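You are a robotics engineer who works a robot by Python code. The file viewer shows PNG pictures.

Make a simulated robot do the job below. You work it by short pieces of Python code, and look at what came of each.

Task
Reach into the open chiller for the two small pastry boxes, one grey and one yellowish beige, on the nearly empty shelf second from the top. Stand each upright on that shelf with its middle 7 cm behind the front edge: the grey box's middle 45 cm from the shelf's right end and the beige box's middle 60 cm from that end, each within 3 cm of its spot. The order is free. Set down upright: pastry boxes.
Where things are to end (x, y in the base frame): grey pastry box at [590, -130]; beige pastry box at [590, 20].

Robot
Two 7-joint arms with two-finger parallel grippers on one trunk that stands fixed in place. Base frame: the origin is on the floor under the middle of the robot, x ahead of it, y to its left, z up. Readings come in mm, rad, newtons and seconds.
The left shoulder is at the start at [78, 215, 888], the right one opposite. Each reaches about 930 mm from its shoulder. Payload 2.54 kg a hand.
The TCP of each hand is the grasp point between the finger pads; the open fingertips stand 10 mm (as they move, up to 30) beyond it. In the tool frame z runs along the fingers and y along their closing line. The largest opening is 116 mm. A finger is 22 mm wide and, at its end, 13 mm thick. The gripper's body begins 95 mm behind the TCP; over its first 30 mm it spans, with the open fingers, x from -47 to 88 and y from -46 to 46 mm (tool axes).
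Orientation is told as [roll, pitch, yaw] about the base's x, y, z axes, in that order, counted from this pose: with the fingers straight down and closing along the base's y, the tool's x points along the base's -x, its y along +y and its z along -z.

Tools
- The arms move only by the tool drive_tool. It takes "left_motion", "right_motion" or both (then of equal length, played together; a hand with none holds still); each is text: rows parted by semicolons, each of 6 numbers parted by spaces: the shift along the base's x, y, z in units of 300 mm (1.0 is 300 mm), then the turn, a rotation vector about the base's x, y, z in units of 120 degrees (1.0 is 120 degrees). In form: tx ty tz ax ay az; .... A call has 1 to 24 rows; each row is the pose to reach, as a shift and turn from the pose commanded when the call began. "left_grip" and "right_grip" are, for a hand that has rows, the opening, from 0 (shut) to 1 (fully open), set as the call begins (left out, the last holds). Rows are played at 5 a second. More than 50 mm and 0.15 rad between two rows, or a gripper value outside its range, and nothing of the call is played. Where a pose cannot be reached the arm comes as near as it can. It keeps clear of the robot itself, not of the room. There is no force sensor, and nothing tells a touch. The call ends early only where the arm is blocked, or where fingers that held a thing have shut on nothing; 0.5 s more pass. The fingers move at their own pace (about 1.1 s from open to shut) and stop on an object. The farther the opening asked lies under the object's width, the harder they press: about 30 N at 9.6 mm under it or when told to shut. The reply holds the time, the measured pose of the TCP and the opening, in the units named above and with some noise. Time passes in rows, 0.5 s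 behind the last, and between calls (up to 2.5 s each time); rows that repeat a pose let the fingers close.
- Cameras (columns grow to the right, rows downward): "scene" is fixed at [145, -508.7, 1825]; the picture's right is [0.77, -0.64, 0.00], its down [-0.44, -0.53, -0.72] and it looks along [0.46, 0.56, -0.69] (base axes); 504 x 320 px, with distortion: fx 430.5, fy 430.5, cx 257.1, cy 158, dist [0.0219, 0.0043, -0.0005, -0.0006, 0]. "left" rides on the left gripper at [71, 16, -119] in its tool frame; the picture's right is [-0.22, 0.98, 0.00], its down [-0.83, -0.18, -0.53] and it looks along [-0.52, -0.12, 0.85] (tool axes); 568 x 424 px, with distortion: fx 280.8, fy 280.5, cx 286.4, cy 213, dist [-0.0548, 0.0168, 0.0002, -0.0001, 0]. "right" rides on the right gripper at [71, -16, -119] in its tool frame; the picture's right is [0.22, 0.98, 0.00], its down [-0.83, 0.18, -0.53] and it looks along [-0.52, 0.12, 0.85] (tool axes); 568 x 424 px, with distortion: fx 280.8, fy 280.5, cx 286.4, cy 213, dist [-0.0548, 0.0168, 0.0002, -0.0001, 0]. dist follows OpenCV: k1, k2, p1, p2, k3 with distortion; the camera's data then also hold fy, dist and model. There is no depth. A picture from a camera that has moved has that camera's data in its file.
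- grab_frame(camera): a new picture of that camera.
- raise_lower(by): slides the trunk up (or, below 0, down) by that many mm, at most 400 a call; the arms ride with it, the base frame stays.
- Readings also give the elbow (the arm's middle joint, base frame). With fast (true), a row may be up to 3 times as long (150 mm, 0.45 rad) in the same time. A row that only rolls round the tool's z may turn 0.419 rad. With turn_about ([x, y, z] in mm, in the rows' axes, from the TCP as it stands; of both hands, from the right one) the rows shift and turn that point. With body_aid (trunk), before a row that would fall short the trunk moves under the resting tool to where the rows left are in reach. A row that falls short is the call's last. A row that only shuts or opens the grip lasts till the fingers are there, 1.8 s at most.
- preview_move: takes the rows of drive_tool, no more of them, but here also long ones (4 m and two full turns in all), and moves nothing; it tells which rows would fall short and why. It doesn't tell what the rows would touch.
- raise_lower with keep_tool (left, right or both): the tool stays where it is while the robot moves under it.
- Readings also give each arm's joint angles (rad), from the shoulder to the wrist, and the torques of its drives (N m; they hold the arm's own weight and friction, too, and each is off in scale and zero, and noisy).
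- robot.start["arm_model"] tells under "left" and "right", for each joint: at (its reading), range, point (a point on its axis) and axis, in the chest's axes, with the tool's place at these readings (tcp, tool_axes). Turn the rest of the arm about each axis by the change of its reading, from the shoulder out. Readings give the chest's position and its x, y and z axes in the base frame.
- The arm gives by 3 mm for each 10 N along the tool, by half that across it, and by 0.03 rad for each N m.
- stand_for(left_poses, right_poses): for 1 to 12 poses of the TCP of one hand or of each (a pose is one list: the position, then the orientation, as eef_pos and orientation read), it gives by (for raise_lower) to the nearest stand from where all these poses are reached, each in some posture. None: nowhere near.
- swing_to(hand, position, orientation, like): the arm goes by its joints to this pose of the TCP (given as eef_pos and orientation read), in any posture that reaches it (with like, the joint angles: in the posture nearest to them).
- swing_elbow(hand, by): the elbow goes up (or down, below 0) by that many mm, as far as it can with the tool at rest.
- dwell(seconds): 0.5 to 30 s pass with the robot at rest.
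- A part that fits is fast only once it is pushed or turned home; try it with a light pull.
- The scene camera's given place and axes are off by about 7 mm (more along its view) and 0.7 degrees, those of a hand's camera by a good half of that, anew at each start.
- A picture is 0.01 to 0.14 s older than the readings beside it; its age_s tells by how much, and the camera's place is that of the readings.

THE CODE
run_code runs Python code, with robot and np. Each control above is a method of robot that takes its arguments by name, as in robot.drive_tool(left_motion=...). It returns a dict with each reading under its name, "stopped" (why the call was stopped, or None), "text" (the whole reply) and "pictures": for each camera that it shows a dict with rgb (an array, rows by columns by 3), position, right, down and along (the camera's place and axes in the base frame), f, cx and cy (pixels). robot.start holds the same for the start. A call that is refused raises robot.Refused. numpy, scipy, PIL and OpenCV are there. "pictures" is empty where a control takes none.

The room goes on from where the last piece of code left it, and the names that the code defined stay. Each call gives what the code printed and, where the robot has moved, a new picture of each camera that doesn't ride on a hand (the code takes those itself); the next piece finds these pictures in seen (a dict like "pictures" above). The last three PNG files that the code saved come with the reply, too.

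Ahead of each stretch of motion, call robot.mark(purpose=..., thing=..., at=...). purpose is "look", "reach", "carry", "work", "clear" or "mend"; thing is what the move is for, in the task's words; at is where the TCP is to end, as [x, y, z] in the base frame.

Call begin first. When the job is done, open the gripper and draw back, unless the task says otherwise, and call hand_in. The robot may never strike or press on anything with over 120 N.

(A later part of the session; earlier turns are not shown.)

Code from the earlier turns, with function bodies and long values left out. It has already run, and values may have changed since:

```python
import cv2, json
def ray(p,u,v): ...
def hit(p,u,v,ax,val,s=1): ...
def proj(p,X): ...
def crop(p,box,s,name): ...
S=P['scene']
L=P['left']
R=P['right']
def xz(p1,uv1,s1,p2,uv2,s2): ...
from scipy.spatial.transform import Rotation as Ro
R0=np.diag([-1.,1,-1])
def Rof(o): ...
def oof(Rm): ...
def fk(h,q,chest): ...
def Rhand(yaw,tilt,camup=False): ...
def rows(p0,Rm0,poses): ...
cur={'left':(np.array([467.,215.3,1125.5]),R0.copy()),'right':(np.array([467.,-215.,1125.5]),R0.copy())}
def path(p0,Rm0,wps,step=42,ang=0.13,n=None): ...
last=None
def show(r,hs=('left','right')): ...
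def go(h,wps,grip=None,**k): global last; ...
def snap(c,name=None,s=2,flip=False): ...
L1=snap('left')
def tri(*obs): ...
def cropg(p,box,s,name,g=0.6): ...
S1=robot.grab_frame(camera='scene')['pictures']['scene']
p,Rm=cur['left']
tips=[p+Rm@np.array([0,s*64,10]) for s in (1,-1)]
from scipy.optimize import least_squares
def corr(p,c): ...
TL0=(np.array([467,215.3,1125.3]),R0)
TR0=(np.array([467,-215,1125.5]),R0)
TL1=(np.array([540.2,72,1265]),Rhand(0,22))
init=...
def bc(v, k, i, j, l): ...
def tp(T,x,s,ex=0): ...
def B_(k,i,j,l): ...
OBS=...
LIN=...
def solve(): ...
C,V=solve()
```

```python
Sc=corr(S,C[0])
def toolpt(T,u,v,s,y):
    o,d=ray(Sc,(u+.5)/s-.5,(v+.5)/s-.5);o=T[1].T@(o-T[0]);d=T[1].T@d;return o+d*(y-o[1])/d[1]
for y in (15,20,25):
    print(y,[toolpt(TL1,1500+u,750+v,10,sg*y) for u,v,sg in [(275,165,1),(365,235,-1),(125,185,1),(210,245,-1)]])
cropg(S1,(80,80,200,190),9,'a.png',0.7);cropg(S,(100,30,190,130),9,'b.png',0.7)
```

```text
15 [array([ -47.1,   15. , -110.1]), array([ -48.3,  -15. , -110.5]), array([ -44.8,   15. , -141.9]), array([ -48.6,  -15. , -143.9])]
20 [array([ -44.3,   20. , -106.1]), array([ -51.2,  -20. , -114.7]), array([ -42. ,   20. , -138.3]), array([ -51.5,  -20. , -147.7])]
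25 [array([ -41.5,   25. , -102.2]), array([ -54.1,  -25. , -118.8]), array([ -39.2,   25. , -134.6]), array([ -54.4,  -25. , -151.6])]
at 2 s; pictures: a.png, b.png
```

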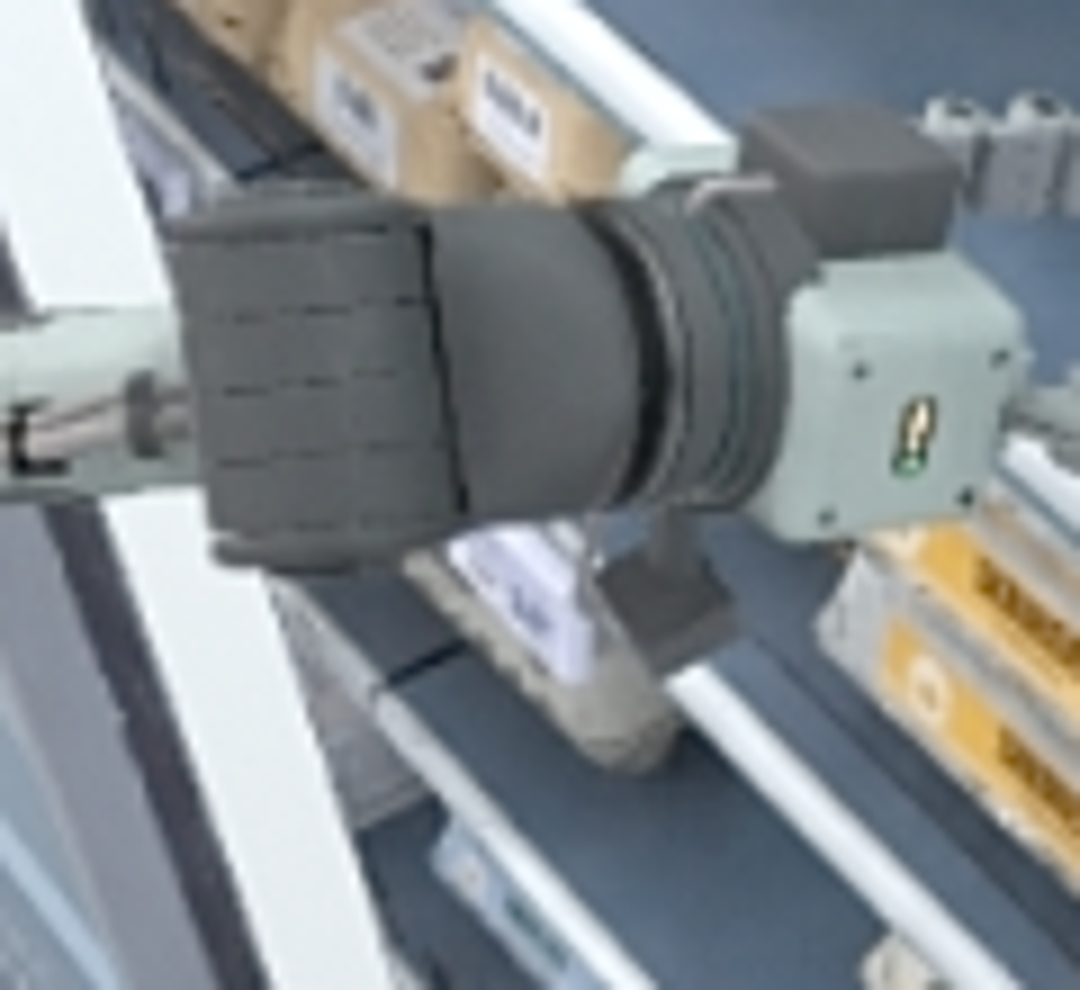

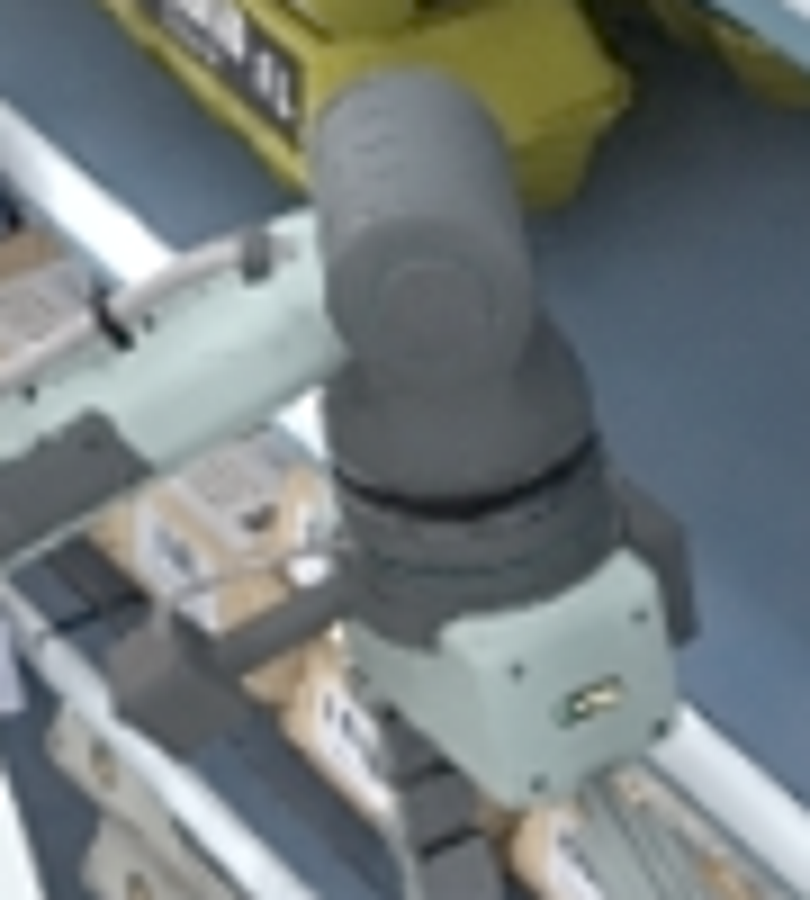

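```python
robot.mark(purpose='reach',thing='beige pastry box',at=[718,29,1246])
go('left',[([632,30,1250],Rhand(0,22)),([718,29,1246],Rhand(0,22))])
L2=snap('left')
```

```text
6 rows
t 4.2 stopped None chest [47.7, -0.3, 888.4]
left [718.4, 29.1, 1246.9] [-0.007, -1.187, 0.007] w 116.1 q [2.436, 0.134, -1.693, 0.88, 1.421, -1.243, 0.792] elbow [304.7, 241.2, 1151.4] tau [14.34, 3.14, 4.75, -4.61, -1.05, 1.47, 0.1]
at 4 s; pictures: scene, left.png
```

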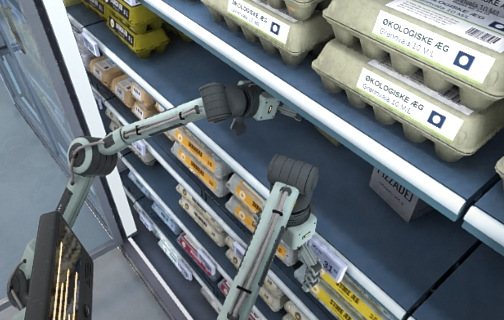

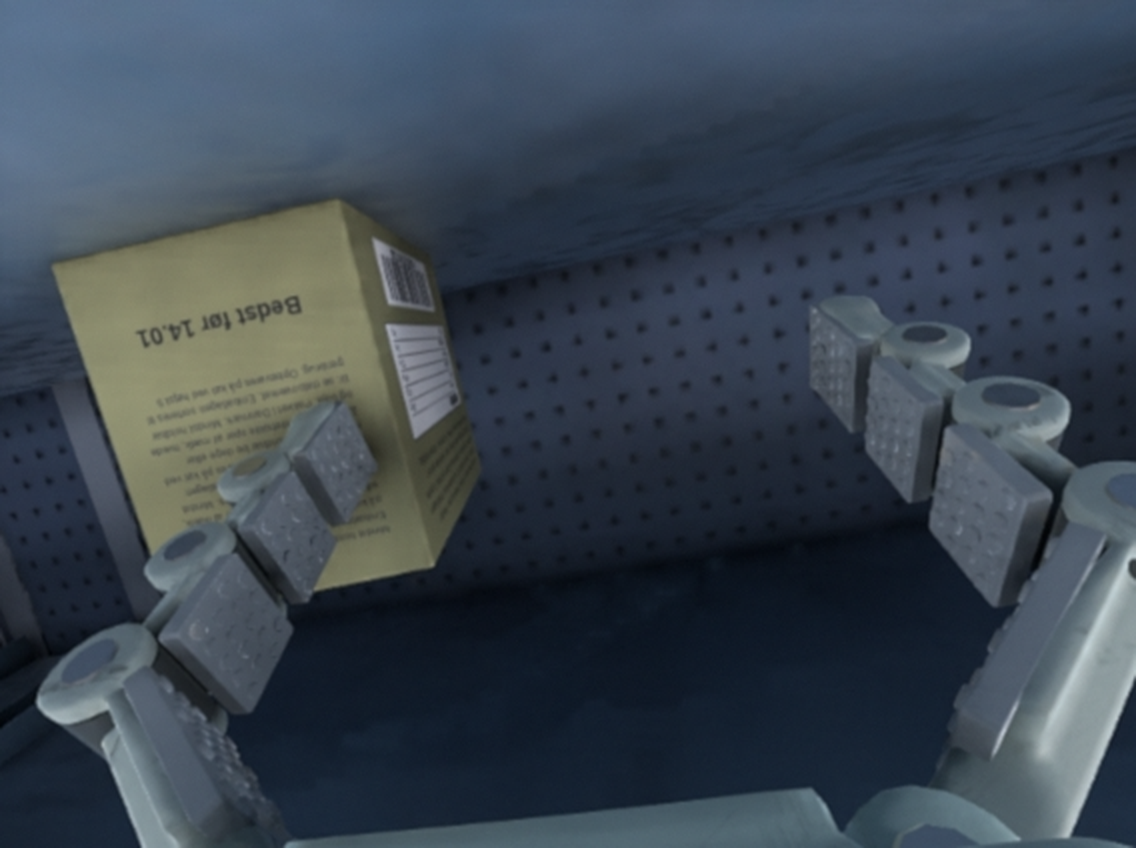

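```python
L2c=corr(L2,C[1])
for z in (1178,1181): print([hit(L2c,u,v,2,z,2) for u,v in [(339,198),(53,265),(430,255)]])
S2=robot.grab_frame(camera='scene')['pictures']['scene']
cropg(S2,(220,70,440,230),6,'a.png',0.7)
L2b=snap('left')
print(last['text'])
```

```text
[array([ 737.8,  -22.5, 1178. ]), array([ 729.7, -104.7, 1178. ]), array([ 851. ,  -35.7, 1178. ])]
[array([ 728. ,  -18.2, 1181. ]), array([ 720.5,  -95.2, 1181. ]), array([ 834. ,  -30.5, 1181. ])]
time: 4.2
left_eef_pos: [718.4, 29.1, 1246.9]
left_orientation: [-0.007, -1.187, 0.007]
left_width: 116.1
left_joint angles: [2.436, 0.134, -1.693, 0.88, 1.421, -1.243, 0.792]
left_joint torques: [14.34, 3.14, 4.75, -4.61, -1.05, 1.47, 0.1]
left_elbow: [304.7, 241.2, 1151.4]
right_eef_pos: [467.0, -214.4, 1125.9]
right_orientation: [-0.001, -0.001, 0.0]
right_width: 115.9
right_joint angles: [2.843, 0.375, -2.414, 1.084, 2.611, -2.011, 0.429]
right_joint torques: [7.48, -1.85, 3.28, -4.35, 0.09, -0.05, -0.05]
right_elbow: [189.9, -330.4, 1200.1]
left joints allow a turn about the tool's z of: [3.665, -2.269]
trunk travel left (down, up): [-125.0, 164.0]
chest position: [47.7, -0.3, 888.4]
chest axes: [[1.0, 0.0, 0.0001], [0.0, 1.0, -0.0001], [-0.0001, 0.0001, 1.0]]
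at 4 s; pictures: a.png, left.png
```

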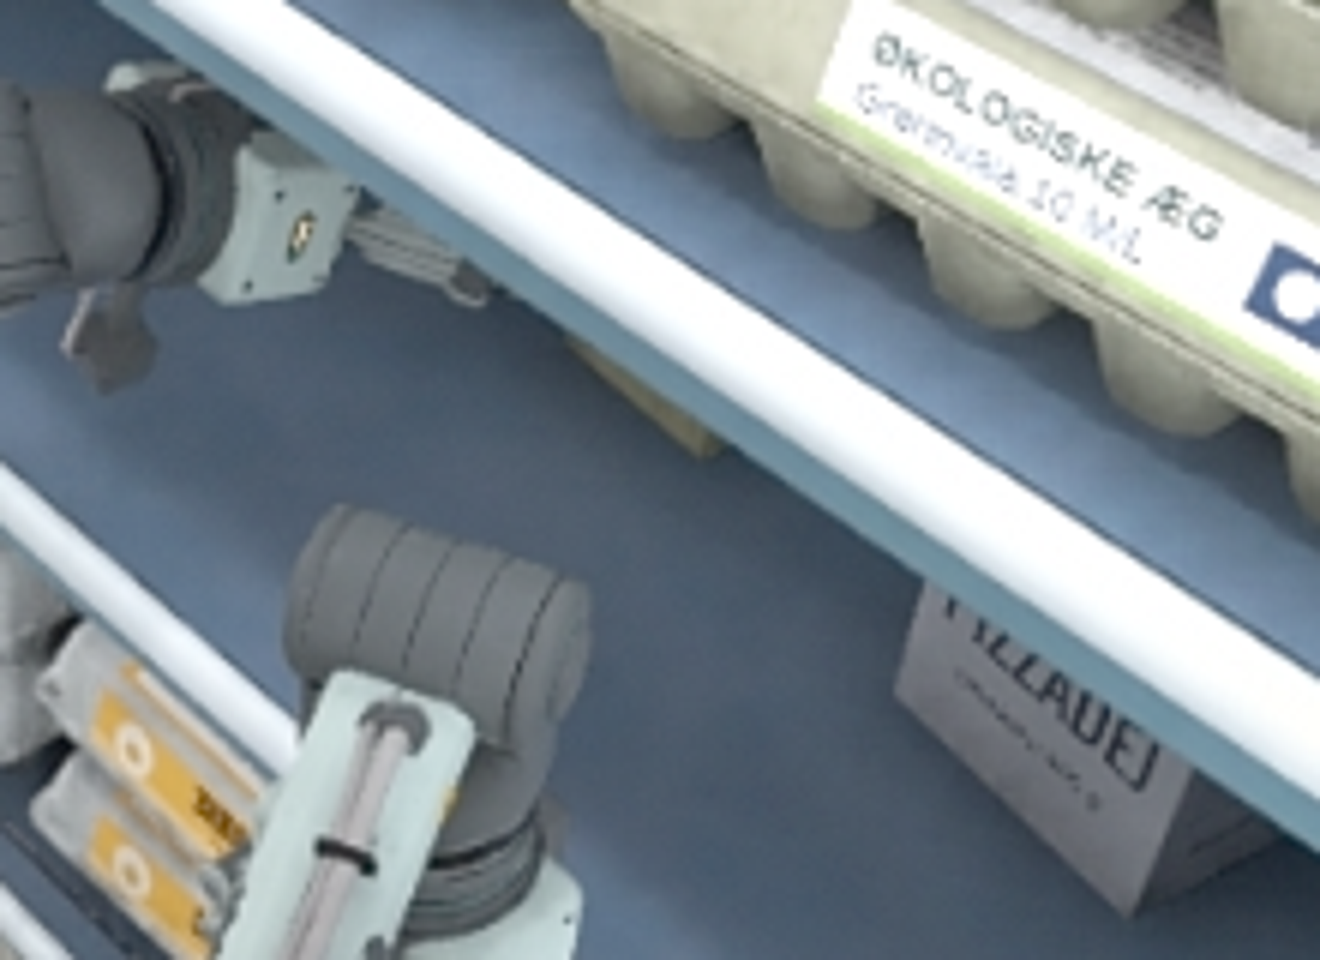

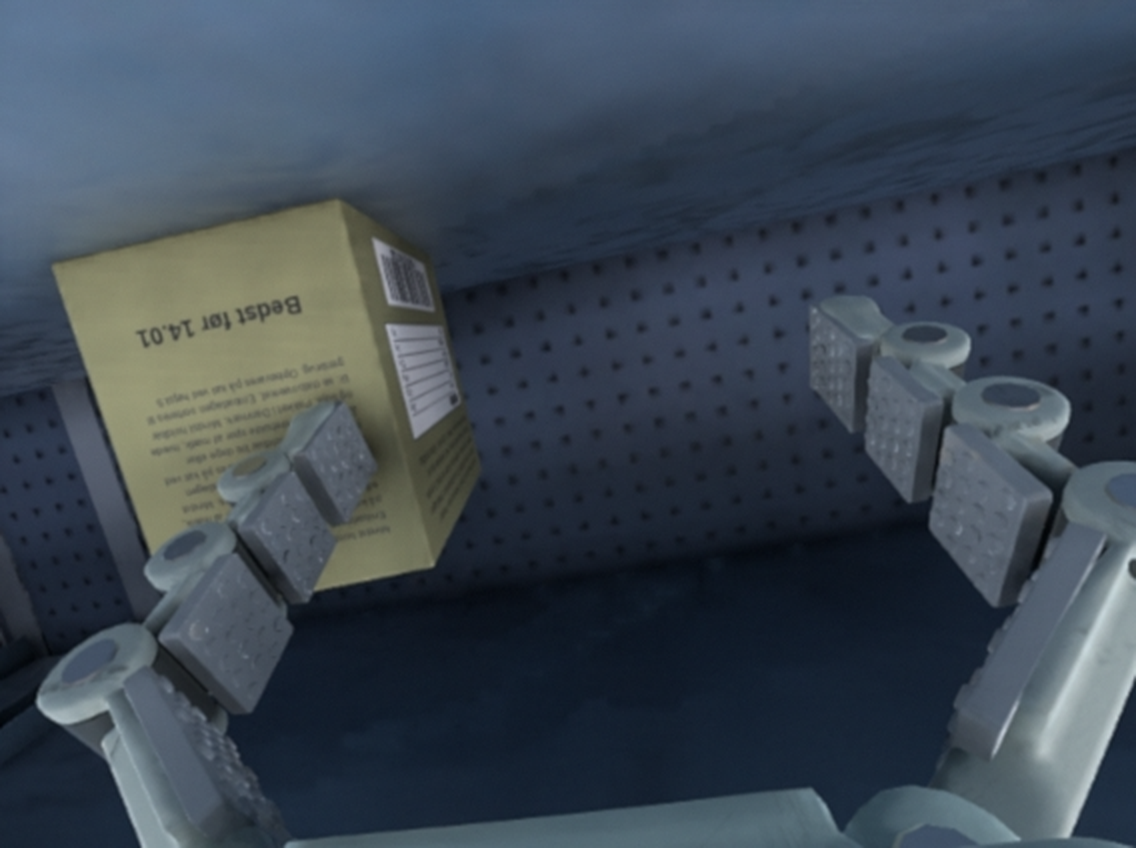

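```python
init.update(cx=730,cy=-19,cth=-6,cw=79,cd=107,ch=103)
OBS+=[(1,L2,B_('c',0,0,0),339,198,2),(1,L2,B_('c',1,0,0),53,265,2),(1,L2,B_('c',0,1,0),430,255,2),(1,L2,B_('c',0,0,1),434,566,2),(1,L2,B_('c',0,1,1),481,468,2),(0,S,B_('c',1,0,0),1320+703,420+460,6)]
C,V=solve()
for k in 'cg': print(k,(bc(V,k,0,0,0)+bc(V,k,1,1,1))/2,(bc(V,k,0,0,0)+bc(V,k,1,0,0))/2)
robot.mark(purpose='mend',thing='beige pastry box',at=[688,-54,1248])
go('left',[([690,15,1247],Rhand(-1,21.5)),([688,-54,1248],Rhand(-6,19))])
L3=snap('left')
```

```text
[[-1.9 -4.8 -0.3 -1.5  0.7  0.4]
 [ 0.2  1.3  5.3 -0.1  0.2  0.4]
 [-1.3 -0.  -0.9 -0.2 -0.1  0.4]]
{'w': (58.5, 0.5), 'tz': (9.3, 1.4), 'zs': (1180.3, 1.2), 'bx': (669.6, 2.1), 'by': (68.6, 0.7), 'bth': (-0.1, 0.7), 'bw': (79.3, 0.9), 'bd': (118.0, 12.4), 'bh': (103.8, 1.0), 'gx': (687.0, 2.1), 'gy': (-216.1, 2.0), 'gth': (-9.3, 1.2), 'gw': (107.0, 2.2), 'gd': (76.8, 3.1), 'gh': (103.5, 1.2), 'rx': (527.8, 2.3), 'rz': (1178.1, 1.6), 'tx': (534.2, 142.3), 'tzz': (1444.3, 140.7), 'ux': (547.4, 1.7), 'uz': (1387.6, 1.5), 'wx': (520.0, 200.0), 'wz': (1150.0, 200.0), 'kx': (520.0, 200.0), 'ky': (-300.0, 200.0), 'kz': (1170.0, 200.0), 'cx': (731.2, 2.1), 'cy': (-19.7, 0.9), 'cth': (-6.6, 0.6), 'cw': (77.7, 1.2), 'cd': (110.8, 5.0), 'ch': (101.4, 1.5)}
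[ 0.9 -0.5  0.2 -0.   0.5  1.3  0.4  0.5 -0.3 -1.6 -0.6 -2.  -0.3  0.4
 -0.4 -0.4  0.5  0.9  0.4 -0.2 -0.4 -0.8 -1.   0.7  0.4 -0.   0.2 -0.4
  0.2 -0.7 -1.2  0.6  0.5 -0.1  0.1  0.6  0.   0.7  0.  -0.  -0.2 -0.6
 -0.2 -0.   0.2 -0.   0.4 -0.1  0.   0.  -0.1 -0.5  0.1  0.2  0.2 -0.3
 -0.   0.3 -0.1  0.7 -0.2 -0.3  0.3  0.8 -0.1 -0.7  0.4  1.6 -0.8 -0.2
  0.3  0.3 -0.1 -0.2  0.1 -0.3 -0.2  0.3  0.2  0.9 -1.1 -0.1  0.1 -0.
  0.  -0.1  0.3 -0.1 -0.1 -0.  -0.1  0.1]
c [ 781.8  -64.7 1231. ] [ 726.7  -58.3 1180.3]
g [ 716.2 -275.  1232. ] [ 678.3 -268.9 1180.3]
4 rows
t 5.5 stopped None chest [47.8, -0.3, 889.3]
left [688.5, -53.7, 1247.0] [0.003, -1.241, -0.108] w 116.1 q [2.459, 0.065, -1.667, 0.942, 1.41, -1.196, 0.873] elbow [302.8, 217.6, 1156.3] tau [13.96, 5.43, 5.33, -4.77, -1.07, 1.32, 0.1]
at 6 s; pictures: scene, left.png
```

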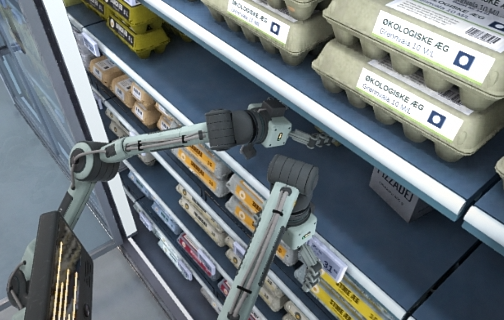

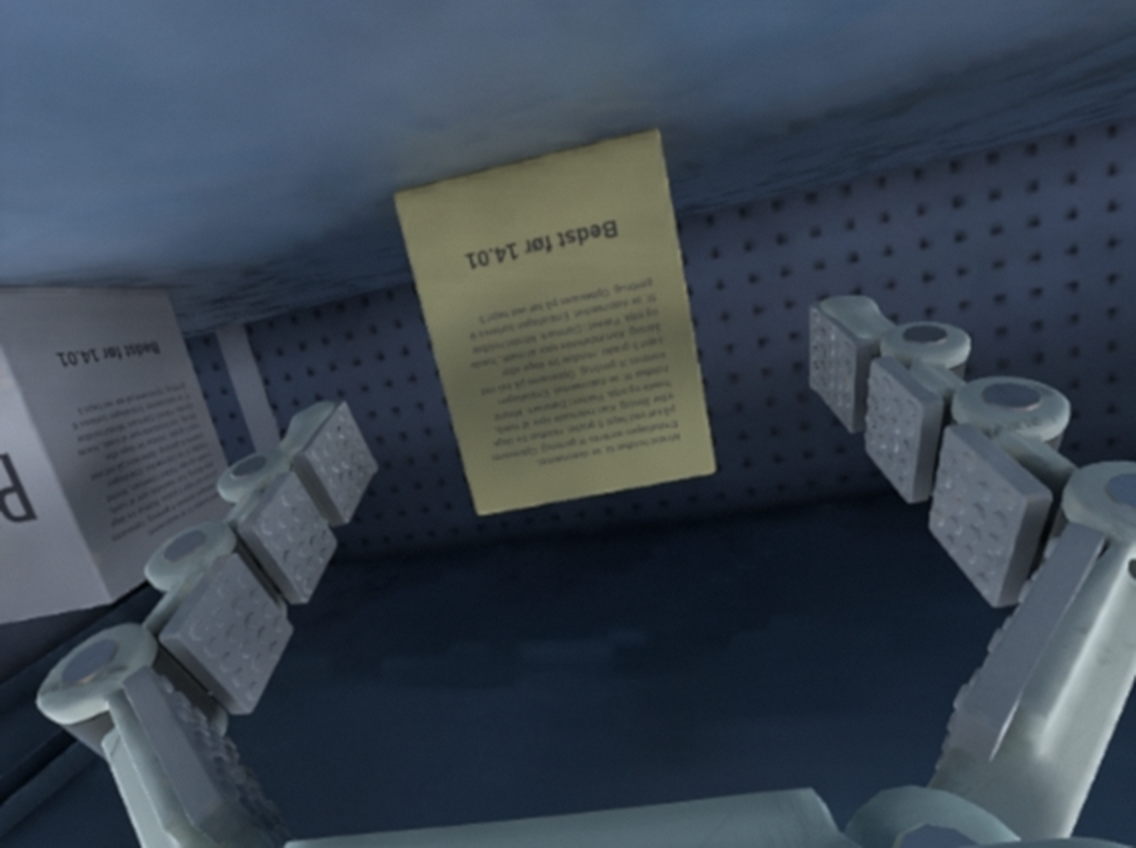

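```python
OBS+=[(1,L3,B_('c',0,0,0),659,127,2),(1,L3,B_('c',1,0,0),394,193,2),(1,L3,B_('c',0,0,1),716,472,2),(1,L3,B_('c',1,0,1),478,516,2),(1,L3,B_('g',0,1,0),168,288,2),(1,L3,B_('g',0,0,1),113,602,2)]
C,V=solve()
for k in 'cg': print(k,(bc(V,k,0,0,0)+bc(V,k,1,1,1))/2,(bc(V,k,0,0,0)+bc(V,k,1,0,0))/2)
ps=path(*cur['left'],[([772,-63.5,1246],Rhand(-6,19))],step=12)
print(robot.preview_move(left_motion=rows(*cur['left'],ps))['text'],[p[0] for p in ps])
print(robot.stand_for(left_poses=[[772,-63.5,1246]+list(oof(Rhand(-6,19))),[765,-63.5,1258]+list(oof(Rhand(-6,19))),[480,20,1260]+list(oof(Rhand(0,19)))])['text'])
```

```text
[[-3.5 -2.1 -0.4 -1.3  0.8  0.2]
 [-1.8  1.3  4.7 -0.3  0.9  0.1]
 [-1.3  0.3 -1.4 -0.2 -0.1  0.4]]
{'w': (58.4, 0.5), 'tz': (8.5, 1.2), 'zs': (1182.2, 1.0), 'bx': (667.8, 1.8), 'by': (69.5, 0.7), 'bth': (0.7, 0.6), 'bw': (79.0, 0.9), 'bd': (114.6, 11.9), 'bh': (102.9, 0.9), 'gx': (691.2, 2.0), 'gy': (-216.6, 2.9), 'gth': (-12.4, 1.6), 'gw': (107.1, 3.1), 'gd': (87.1, 4.4), 'gh': (105.7, 1.3), 'rx': (527.6, 2.3), 'rz': (1178.9, 1.6), 'tx': (533.9, 142.9), 'tzz': (1443.9, 140.0), 'ux': (546.3, 1.5), 'uz': (1388.5, 1.3), 'wx': (520.0, 200.0), 'wz': (1150.0, 200.0), 'kx': (520.0, 200.0), 'ky': (-300.0, 200.0), 'kz': (1170.0, 200.0), 'cx': (730.8, 1.1), 'cy': (-20.2, 0.5), 'cth': (-6.5, 0.7), 'cw': (77.0, 0.6), 'cd': (116.6, 8.4), 'ch': (103.0, 1.2)}
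[ 1.1 -0.2  0.3  0.3  0.6  1.2  0.6  0.5 -0.3 -1.3 -0.6 -1.7 -0.3  0.6
 -0.4 -0.5  1.1  1.8  0.3  0.3 -0.4 -1.6 -1.3  0.1  0.4 -0.1  0.2 -0.4
  0.2 -0.7 -1.2  0.5 -0.2 -0.1 -0.2  0.3  2.4 -0.4 -0.4  0.4  0.3  0.3
  0.   0.3 -0.2  0.4 -0.  -0.4 -0.  -0.  -0.1 -1.1  0.9  0.6  0.8  0.8
  0.3 -0.1  0.4  3.7 -0.2  1.2  0.7  3.   0.4  5.4 -0.1  2.9 -0.6 -0.2
 -0.1 -4.5 -0.4 -6.5 -0.8 -1.7  0.3 -2.7 -0.6 -2.9 -0.5 -0.3  0.2  0.2
 -0.  -0.   1.  -0.3 -1.3  0.6  0.1  1.5 -1.1 -0.1  0.  -0.1  0.1 -0.
  0.2 -0.2 -0.   0.  -0.2  0.3]
c [ 784.4  -65.1 1233.7] [ 726.5  -58.5 1182.2]
g [ 722.2 -278.3 1235.1] [ 679.7 -268.9 1182.2]
every row is in reach [array([ 695. ,  -54.8, 1247.8]), array([ 706.7,  -56.1, 1247.6]), array([ 718.3,  -57.4, 1247.3]), array([ 730. ,  -58.8, 1247. ]), array([ 741.7,  -60.1, 1246.7]), array([ 753.3,  -61.4, 1246.4]), array([ 765. ,  -62.7, 1246.2]), array([ 772. ,  -63.5, 1246. ])]
by: 100.0
at 6 s; pictures: scene
```

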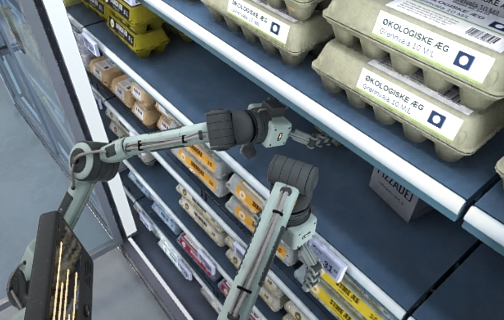

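```python
OBS=[o for o in OBS if o[1] is not L2]
C,V=solve()
robot.mark(purpose='reach',thing='beige pastry box',at=[774,-64,1248])
r=robot.raise_lower(by=80,keep_tool='left');show(r)
cur['right']=(cur['right'][0]+[0,0,80],cur['right'][1])
Lx=robot.grab_frame(camera='left')['pictures']['left']
dif=np.abs(cv2.GaussianBlur(Lx['rgb'],(9,9),0).astype(float)-cv2.GaussianBlur(L3['rgb'],(9,9),0)).max(2)
print('changed px',(dif>40).sum())
if (dif>40).sum()<2500 and np.linalg.norm(np.array(r['left_eef_pos'])-cur['left'][0])<4:
    go('left',[([774,-64,1248],Rhand(-6,19))],step=35)
L4=snap('left')
```

```text
[[-5.6 -1.5 -3.  -1.2  1.   0. ]
 [-1.7  0.2  4.7 -0.6  0.9  0.3]
 [-1.3  0.2 -1.4 -0.2 -0.1  0.5]]
{'w': (58.5, 0.5), 'tz': (8.8, 1.4), 'zs': (1183.4, 1.2), 'bx': (667.7, 2.3), 'by': (69.5, 0.7), 'bth': (0.8, 0.7), 'bw': (79.0, 1.0), 'bd': (107.4, 11.4), 'bh': (102.0, 1.0), 'gx': (690.4, 1.7), 'gy': (-215.9, 2.4), 'gth': (-11.3, 1.3), 'gw': (108.6, 2.5), 'gd': (84.4, 3.6), 'gh': (103.8, 1.3), 'rx': (528.5, 2.4), 'rz': (1178.3, 1.7), 'tx': (534.2, 143.4), 'tzz': (1444.3, 139.6), 'ux': (546.4, 1.6), 'uz': (1389.2, 1.4), 'wx': (520.0, 200.0), 'wz': (1150.0, 200.0), 'kx': (520.0, 200.0), 'ky': (-300.0, 200.0), 'kz': (1170.0, 200.0), 'cx': (735.0, 3.3), 'cy': (-20.1, 0.5), 'cth': (-6.9, 1.4), 'cw': (79.1, 1.5), 'cd': (107.0, 200.0), 'ch': (104.4, 1.8)}
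[ 1.2  0.   0.4  0.5  0.4  1.3  0.4  0.6 -0.2 -1.  -0.5 -1.4 -1.   0.4
 -0.5 -0.3  1.1  1.6  0.3 -0.1 -0.4 -0.9 -1.1  0.5  0.4 -0.   0.2 -0.4
  0.2 -0.7 -1.2  0.5 -0.6 -0.1 -0.6  0.2  1.  -0.5 -0.3  0.3  0.2  1.1
 -0.2  1.5 -0.1  0.3  0.2 -0.3  0.   0.  -0.2  0.4  0.8  0.9  1.   0.3
  0.7 -0.7  1.  -0.5  0.3  0.1 -0.8 -1.6 -0.3  0.1  0.5 -0.2 -1.1 -1.7
 -0.4  0.   0.2  0.2  0.   0.   0.7 -0.4 -1.   0.7 -0.   1.8 -1.2 -0.1
 -0.1 -0.1  0.1  0.   0.1 -0.2 -0.   0.1 -0.3  0.4]
t 7.4 stopped None chest [47.2, -0.1, 967.3]
left [688.0, -53.6, 1246.6] [0.003, -1.241, -0.108] w 116.1 q [2.419, 0.176, -1.74, 1.262, 1.3, -1.147, 1.122] elbow [312.7, 255.4, 1226.3] tau [14.68, 4.16, 6.72, -6.31, -1.15, 0.82, 0.06]
right [466.3, -215.8, 1204.9] [0.001, -0.001, 0.0] w 115.9 q [2.845, 0.375, -2.417, 1.087, 2.615, -2.009, 0.429] elbow [191.6, -331.8, 1278.4] tau [7.57, -2.21, 3.16, -4.48, 0.04, -0.09, -0.05]
changed px 0
4 rows
t 8.7 stopped None chest [47.1, 0.0, 967.5]
left [774.5, -63.5, 1245.3] [0.003, -1.24, -0.108] w 116.1 q [2.286, 0.002, -1.74, 0.843, 1.326, -1.033, 0.892] elbow [344.6, 194.7, 1195.0] tau [17.56, 5.36, 5.05, -4.62, -1.04, 1.28, 0.13]
at 9 s; pictures: scene, left.png
```

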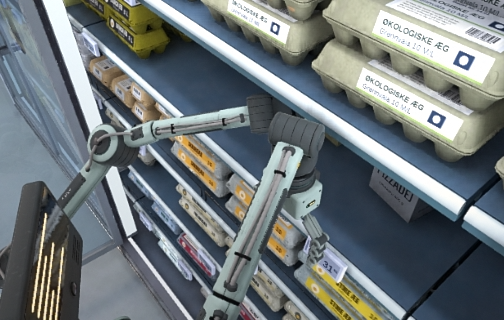

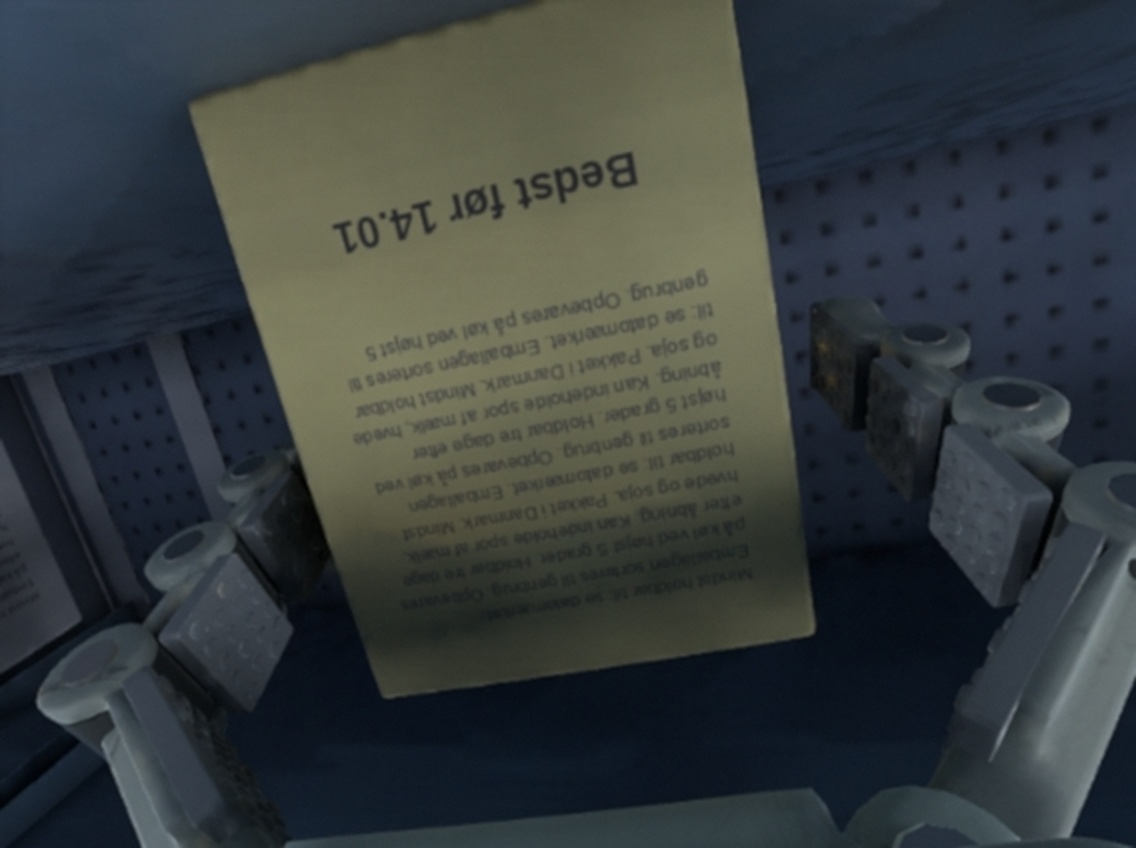

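```python
OBS+=[(1,L4,B_('c',1,0,0),187,104,2),(1,L4,B_('c',0,0,1),816,634,2),(1,L4,B_('c',1,0,1),383,699,2)]
C,V=solve()
r=robot.drive_tool(left_motion='0 0 0 0 0 0',left_grip=0.58);show(r,('left',))
L5=snap('left')
```

```text
[[-4.  -3.6 -4.8 -1.4  0.9  0.2]
 [-0.3  0.   5.  -0.5  0.4  0.1]
 [-1.3 -0.2 -1.3 -0.2 -0.1  0.5]]
{'w': (58.8, 0.5), 'tz': (9.7, 1.4), 'zs': (1182.2, 0.9), 'bx': (668.7, 2.1), 'by': (68.7, 0.7), 'bth': (0.3, 0.7), 'bw': (79.2, 0.9), 'bd': (111.8, 11.3), 'bh': (102.6, 0.9), 'gx': (691.6, 2.4), 'gy': (-219.6, 2.8), 'gth': (-12.2, 1.7), 'gw': (106.7, 3.0), 'gd': (86.3, 5.1), 'gh': (105.7, 1.5), 'rx': (528.5, 2.4), 'rz': (1177.9, 1.7), 'tx': (534.8, 142.8), 'tzz': (1444.9, 140.1), 'ux': (547.7, 1.6), 'uz': (1388.5, 1.4), 'wx': (520.0, 200.0), 'wz': (1150.0, 200.0), 'kx': (520.0, 200.0), 'ky': (-300.0, 200.0), 'kz': (1170.0, 200.0), 'cx': (737.7, 1.4), 'cy': (-20.8, 0.6), 'cth': (-7.6, 0.7), 'cw': (81.0, 1.0), 'cd': (107.0, 200.0), 'ch': (105.2, 1.2)}
[ 1.  -0.2  0.3  0.2  0.4  1.4  0.3  0.7 -0.2 -1.2 -0.5 -1.7 -1.2 -0.1
 -0.4 -0.2  1.   1.9  0.4  0.3 -0.6 -1.3 -1.4 -0.   0.4  0.   0.2 -0.5
  0.1 -0.7 -1.1  0.4 -0.4 -0.2 -0.6  0.4  2.5  0.1 -0.4  0.4  0.3  0.8
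 -0.   0.9 -0.2  0.4  0.  -0.4  0.   0.   0.8 -0.1  1.6  0.9  1.7  0.7
  1.2 -0.2  1.9 -0.3 -1.1 -0.  -4.1 -1.6 -1.9 -0.8 -3.1 -0.7 -2.1 -1.5
 -2.  -0.2  0.5  0.2  1.5 -0.1  0.9  1.4  0.3  0.3 -0.  -0.1  0.5 -0.3
 -0.8  0.4  0.6  0.6 -1.2 -0.2  0.  -0.1  0.1 -0.   0.2 -0.2 -0.   0.
  0.  -0. ]
t 9.9 stopped None chest [47.1, -0.2, 967.5]
left [774.2, -64.0, 1245.6] [0.005, -1.241, -0.111] w 78.3 q [2.286, 0.003, -1.74, 0.848, 1.325, -1.03, 0.894] elbow [344.7, 197.8, 1193.6] tau [16.86, 6.35, 4.72, -5.35, -1.1, 0.8, 0.09]
at 10 s; pictures: scene, left.png
```

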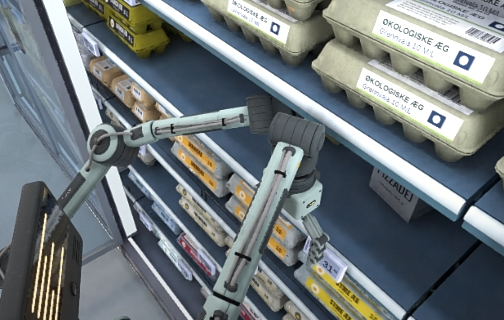

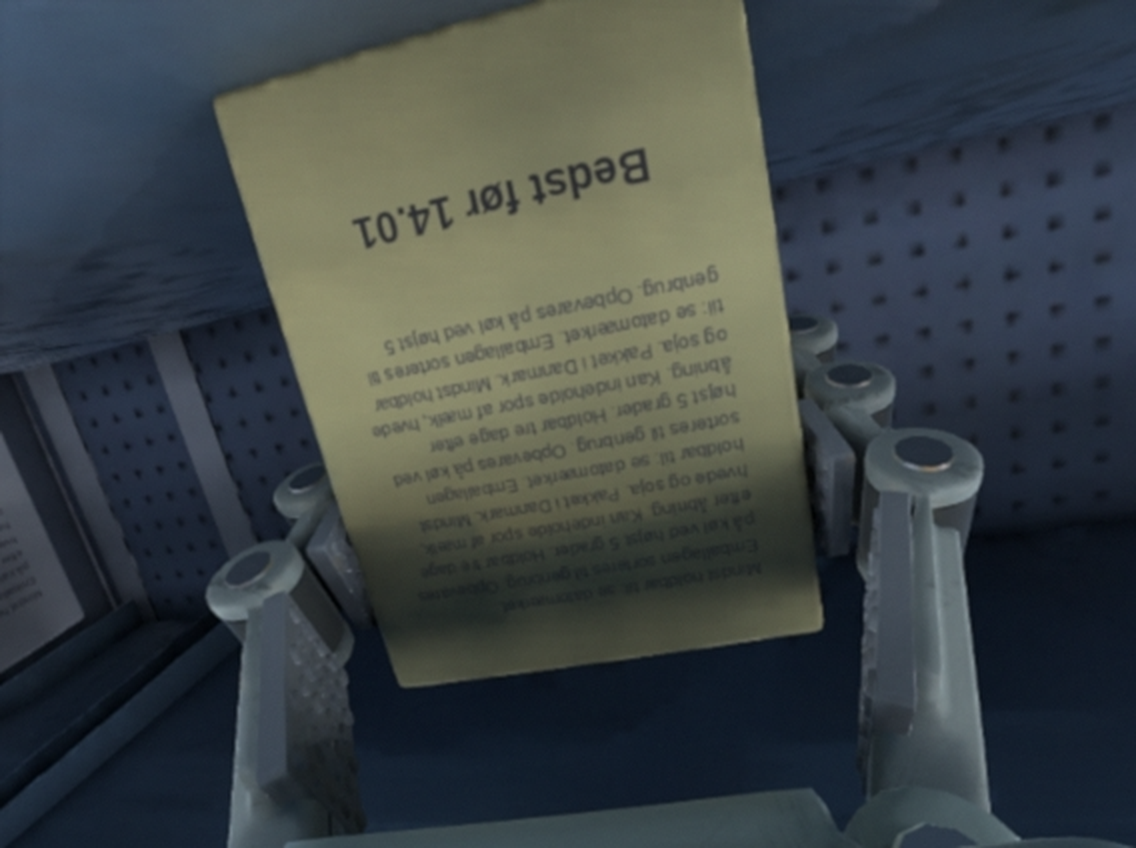

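```python
robot.mark(purpose='carry',thing='beige pastry box',at=[578,20,1246])
go('left',[([756,-59,1259],Rhand(-6,19)),([670,-15,1266],Rhand(-3,19)),([588,17,1260],Rhand(0,19)),([578,20,1247.5],Rhand(0,19))],step=30)
L6=snap('left');S6=snap('scene',s=3)
```

```text
9 rows
t 12.2 stopped None chest [47.3, -0.1, 967.8]
left [578.2, 20.2, 1247.6] [-0.001, -1.242, -0.001] w 78.3 q [2.594, 0.41, -1.717, 1.679, 1.342, -1.363, 1.307] elbow [252.8, 337.0, 1246.6] tau [11.61, 2.12, 6.82, -7.24, -1.92, 0.77, 0.22]
at 12 s; pictures: scene, left.png, scene.png
```

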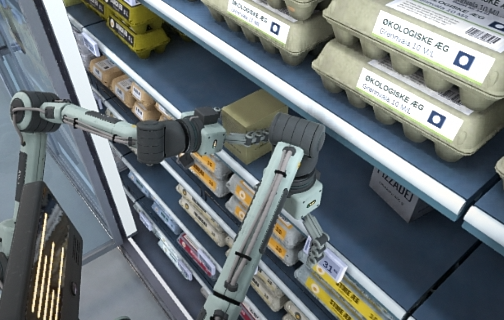

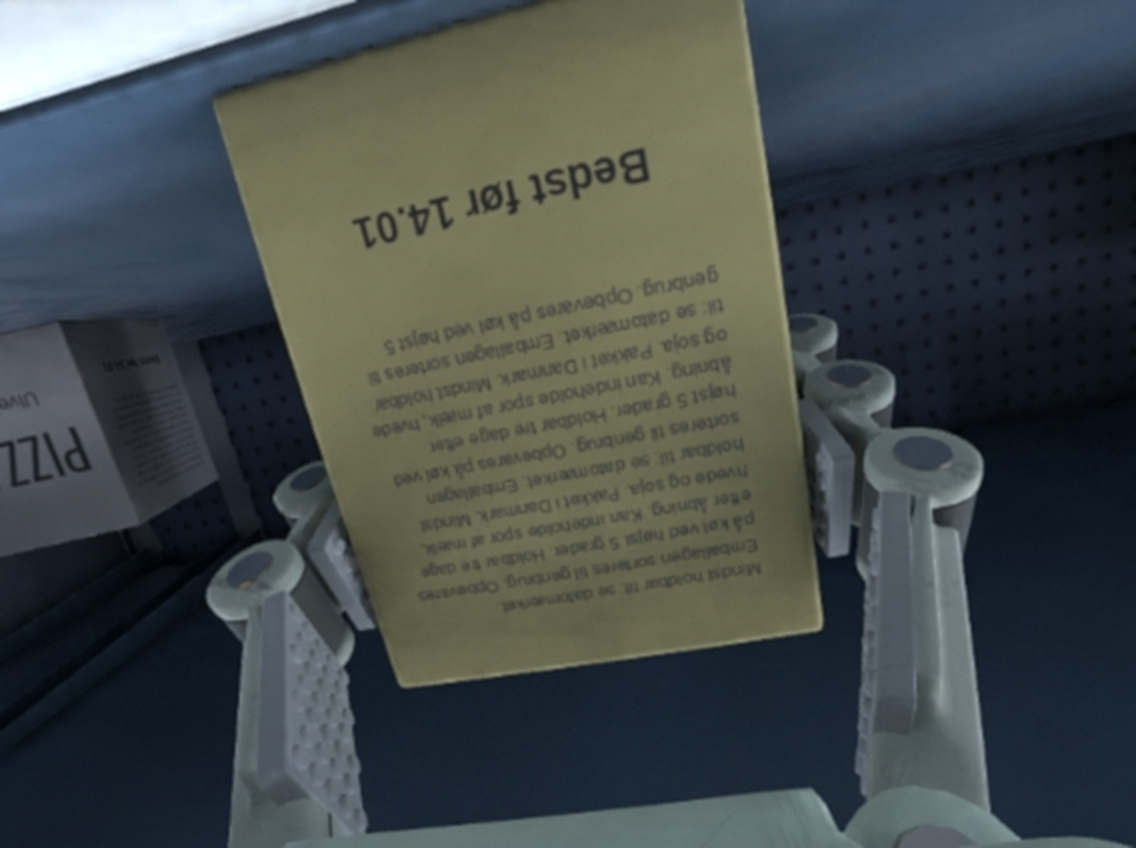

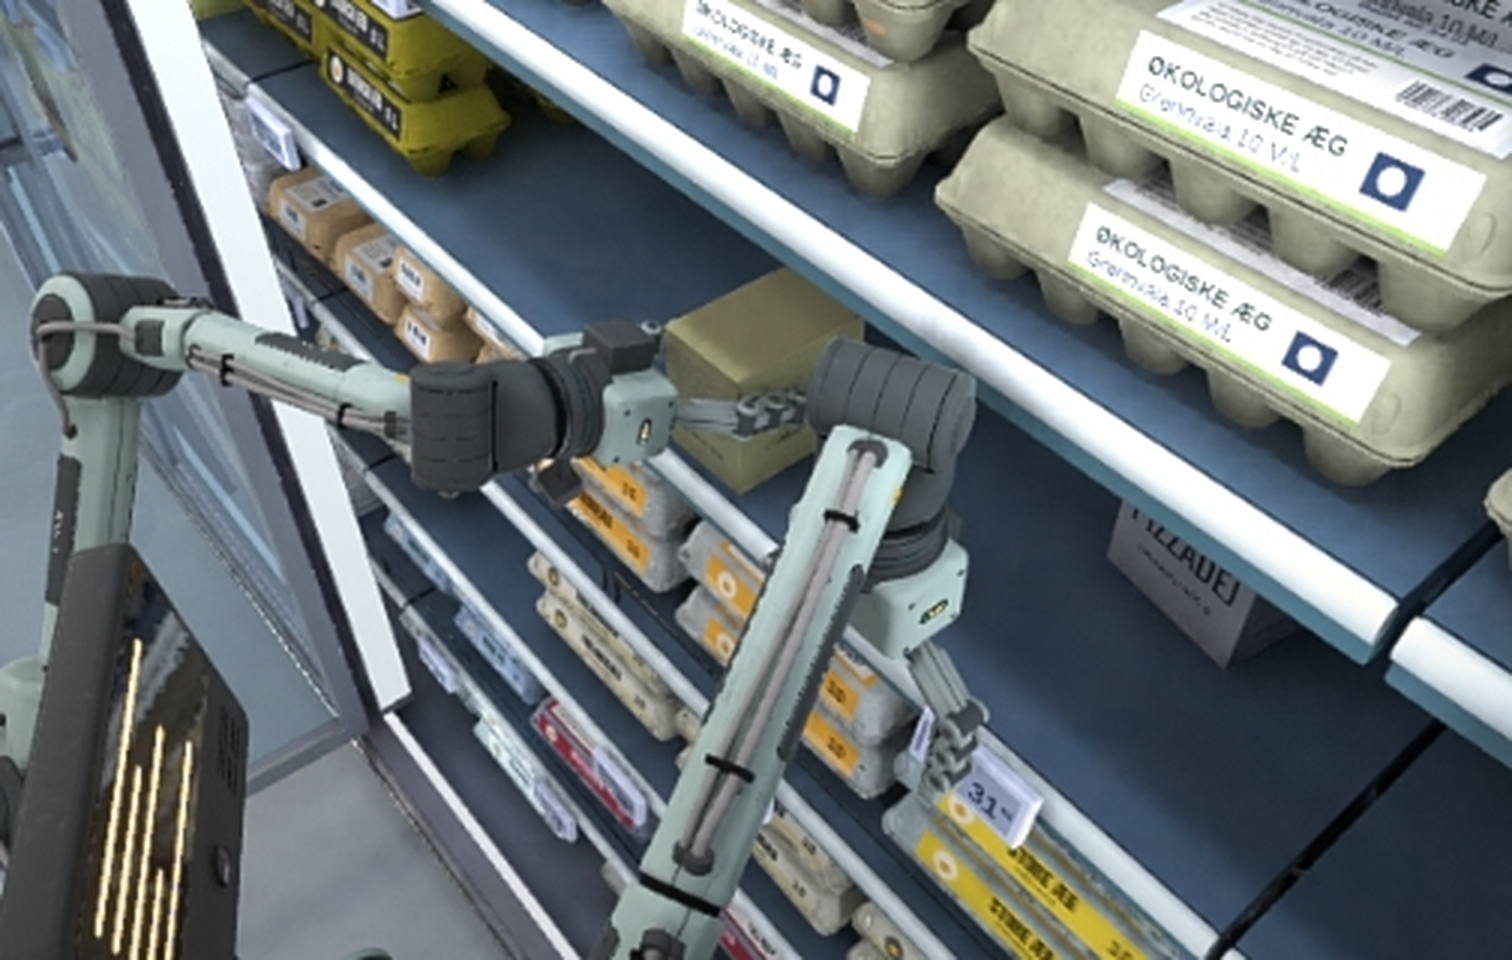

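```python
robot.mark(purpose='clear',thing='beige pastry box',at=[490,20,1256])
r=robot.drive_tool(left_motion='0 0 %f 0 0 0; 0 0 %f 0 0 0; 0 0 %f 0 0 0'%((-2.5/300,)*3),left_grip=1.0);show(r,('left',))
cur['left']=(cur['left'][0]+[0,0,-2.5],cur['left'][1])
if r['left_width']>105:
    go('left',[([505,21,1254],Rhand(0,19)),([450,130,1262],Rhand(0,19))])
    robot.mark(purpose='reach',thing='grey pastry box',at=[630,-260,1248])
    go('right',[([495,-233,1250],Rhand(-6,48)),([630,-260,1248],Rhand(-11,19))])
R1=snap('right');L7=snap('left');S7=snap('scene',s=3)
```

```text
t 13.1 stopped None chest [47.1, -0.1, 967.8]
left [578.1, 20.8, 1243.4] [0.0, -1.241, 0.0] w 116.0 q [2.592, 0.412, -1.719, 1.688, 1.337, -1.363, 1.316] elbow [252.6, 338.0, 1249.0] tau [10.51, 2.81, 6.01, -6.38, -1.45, 0.63, 0.14]
6 rows
t 14.7 stopped None chest [47.2, -0.2, 967.2]
left [449.4, 128.9, 1260.3] [0.0, -1.242, -0.003] w 116.0 q [2.655, 0.766, -1.452, 2.002, 1.471, -1.621, 1.225] elbow [199.6, 445.0, 1204.4] tau [7.37, -2.03, 4.62, -6.85, -1.36, 0.64, 0.12]
11 rows
t 17.3 stopped None chest [47.1, 0.0, 967.5]
right [629.4, -261.3, 1248.5] [0.005, -1.239, -0.197] w 115.9 q [2.587, 0.817, -1.841, 1.688, 1.248, -1.316, 1.035] elbow [214.1, -457.4, 1182.0] tau [8.79, -3.8, 6.14, -3.44, -1.93, 0.78, -0.02]
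at 17 s; pictures: scene, right.png, left.png, scene.png
```

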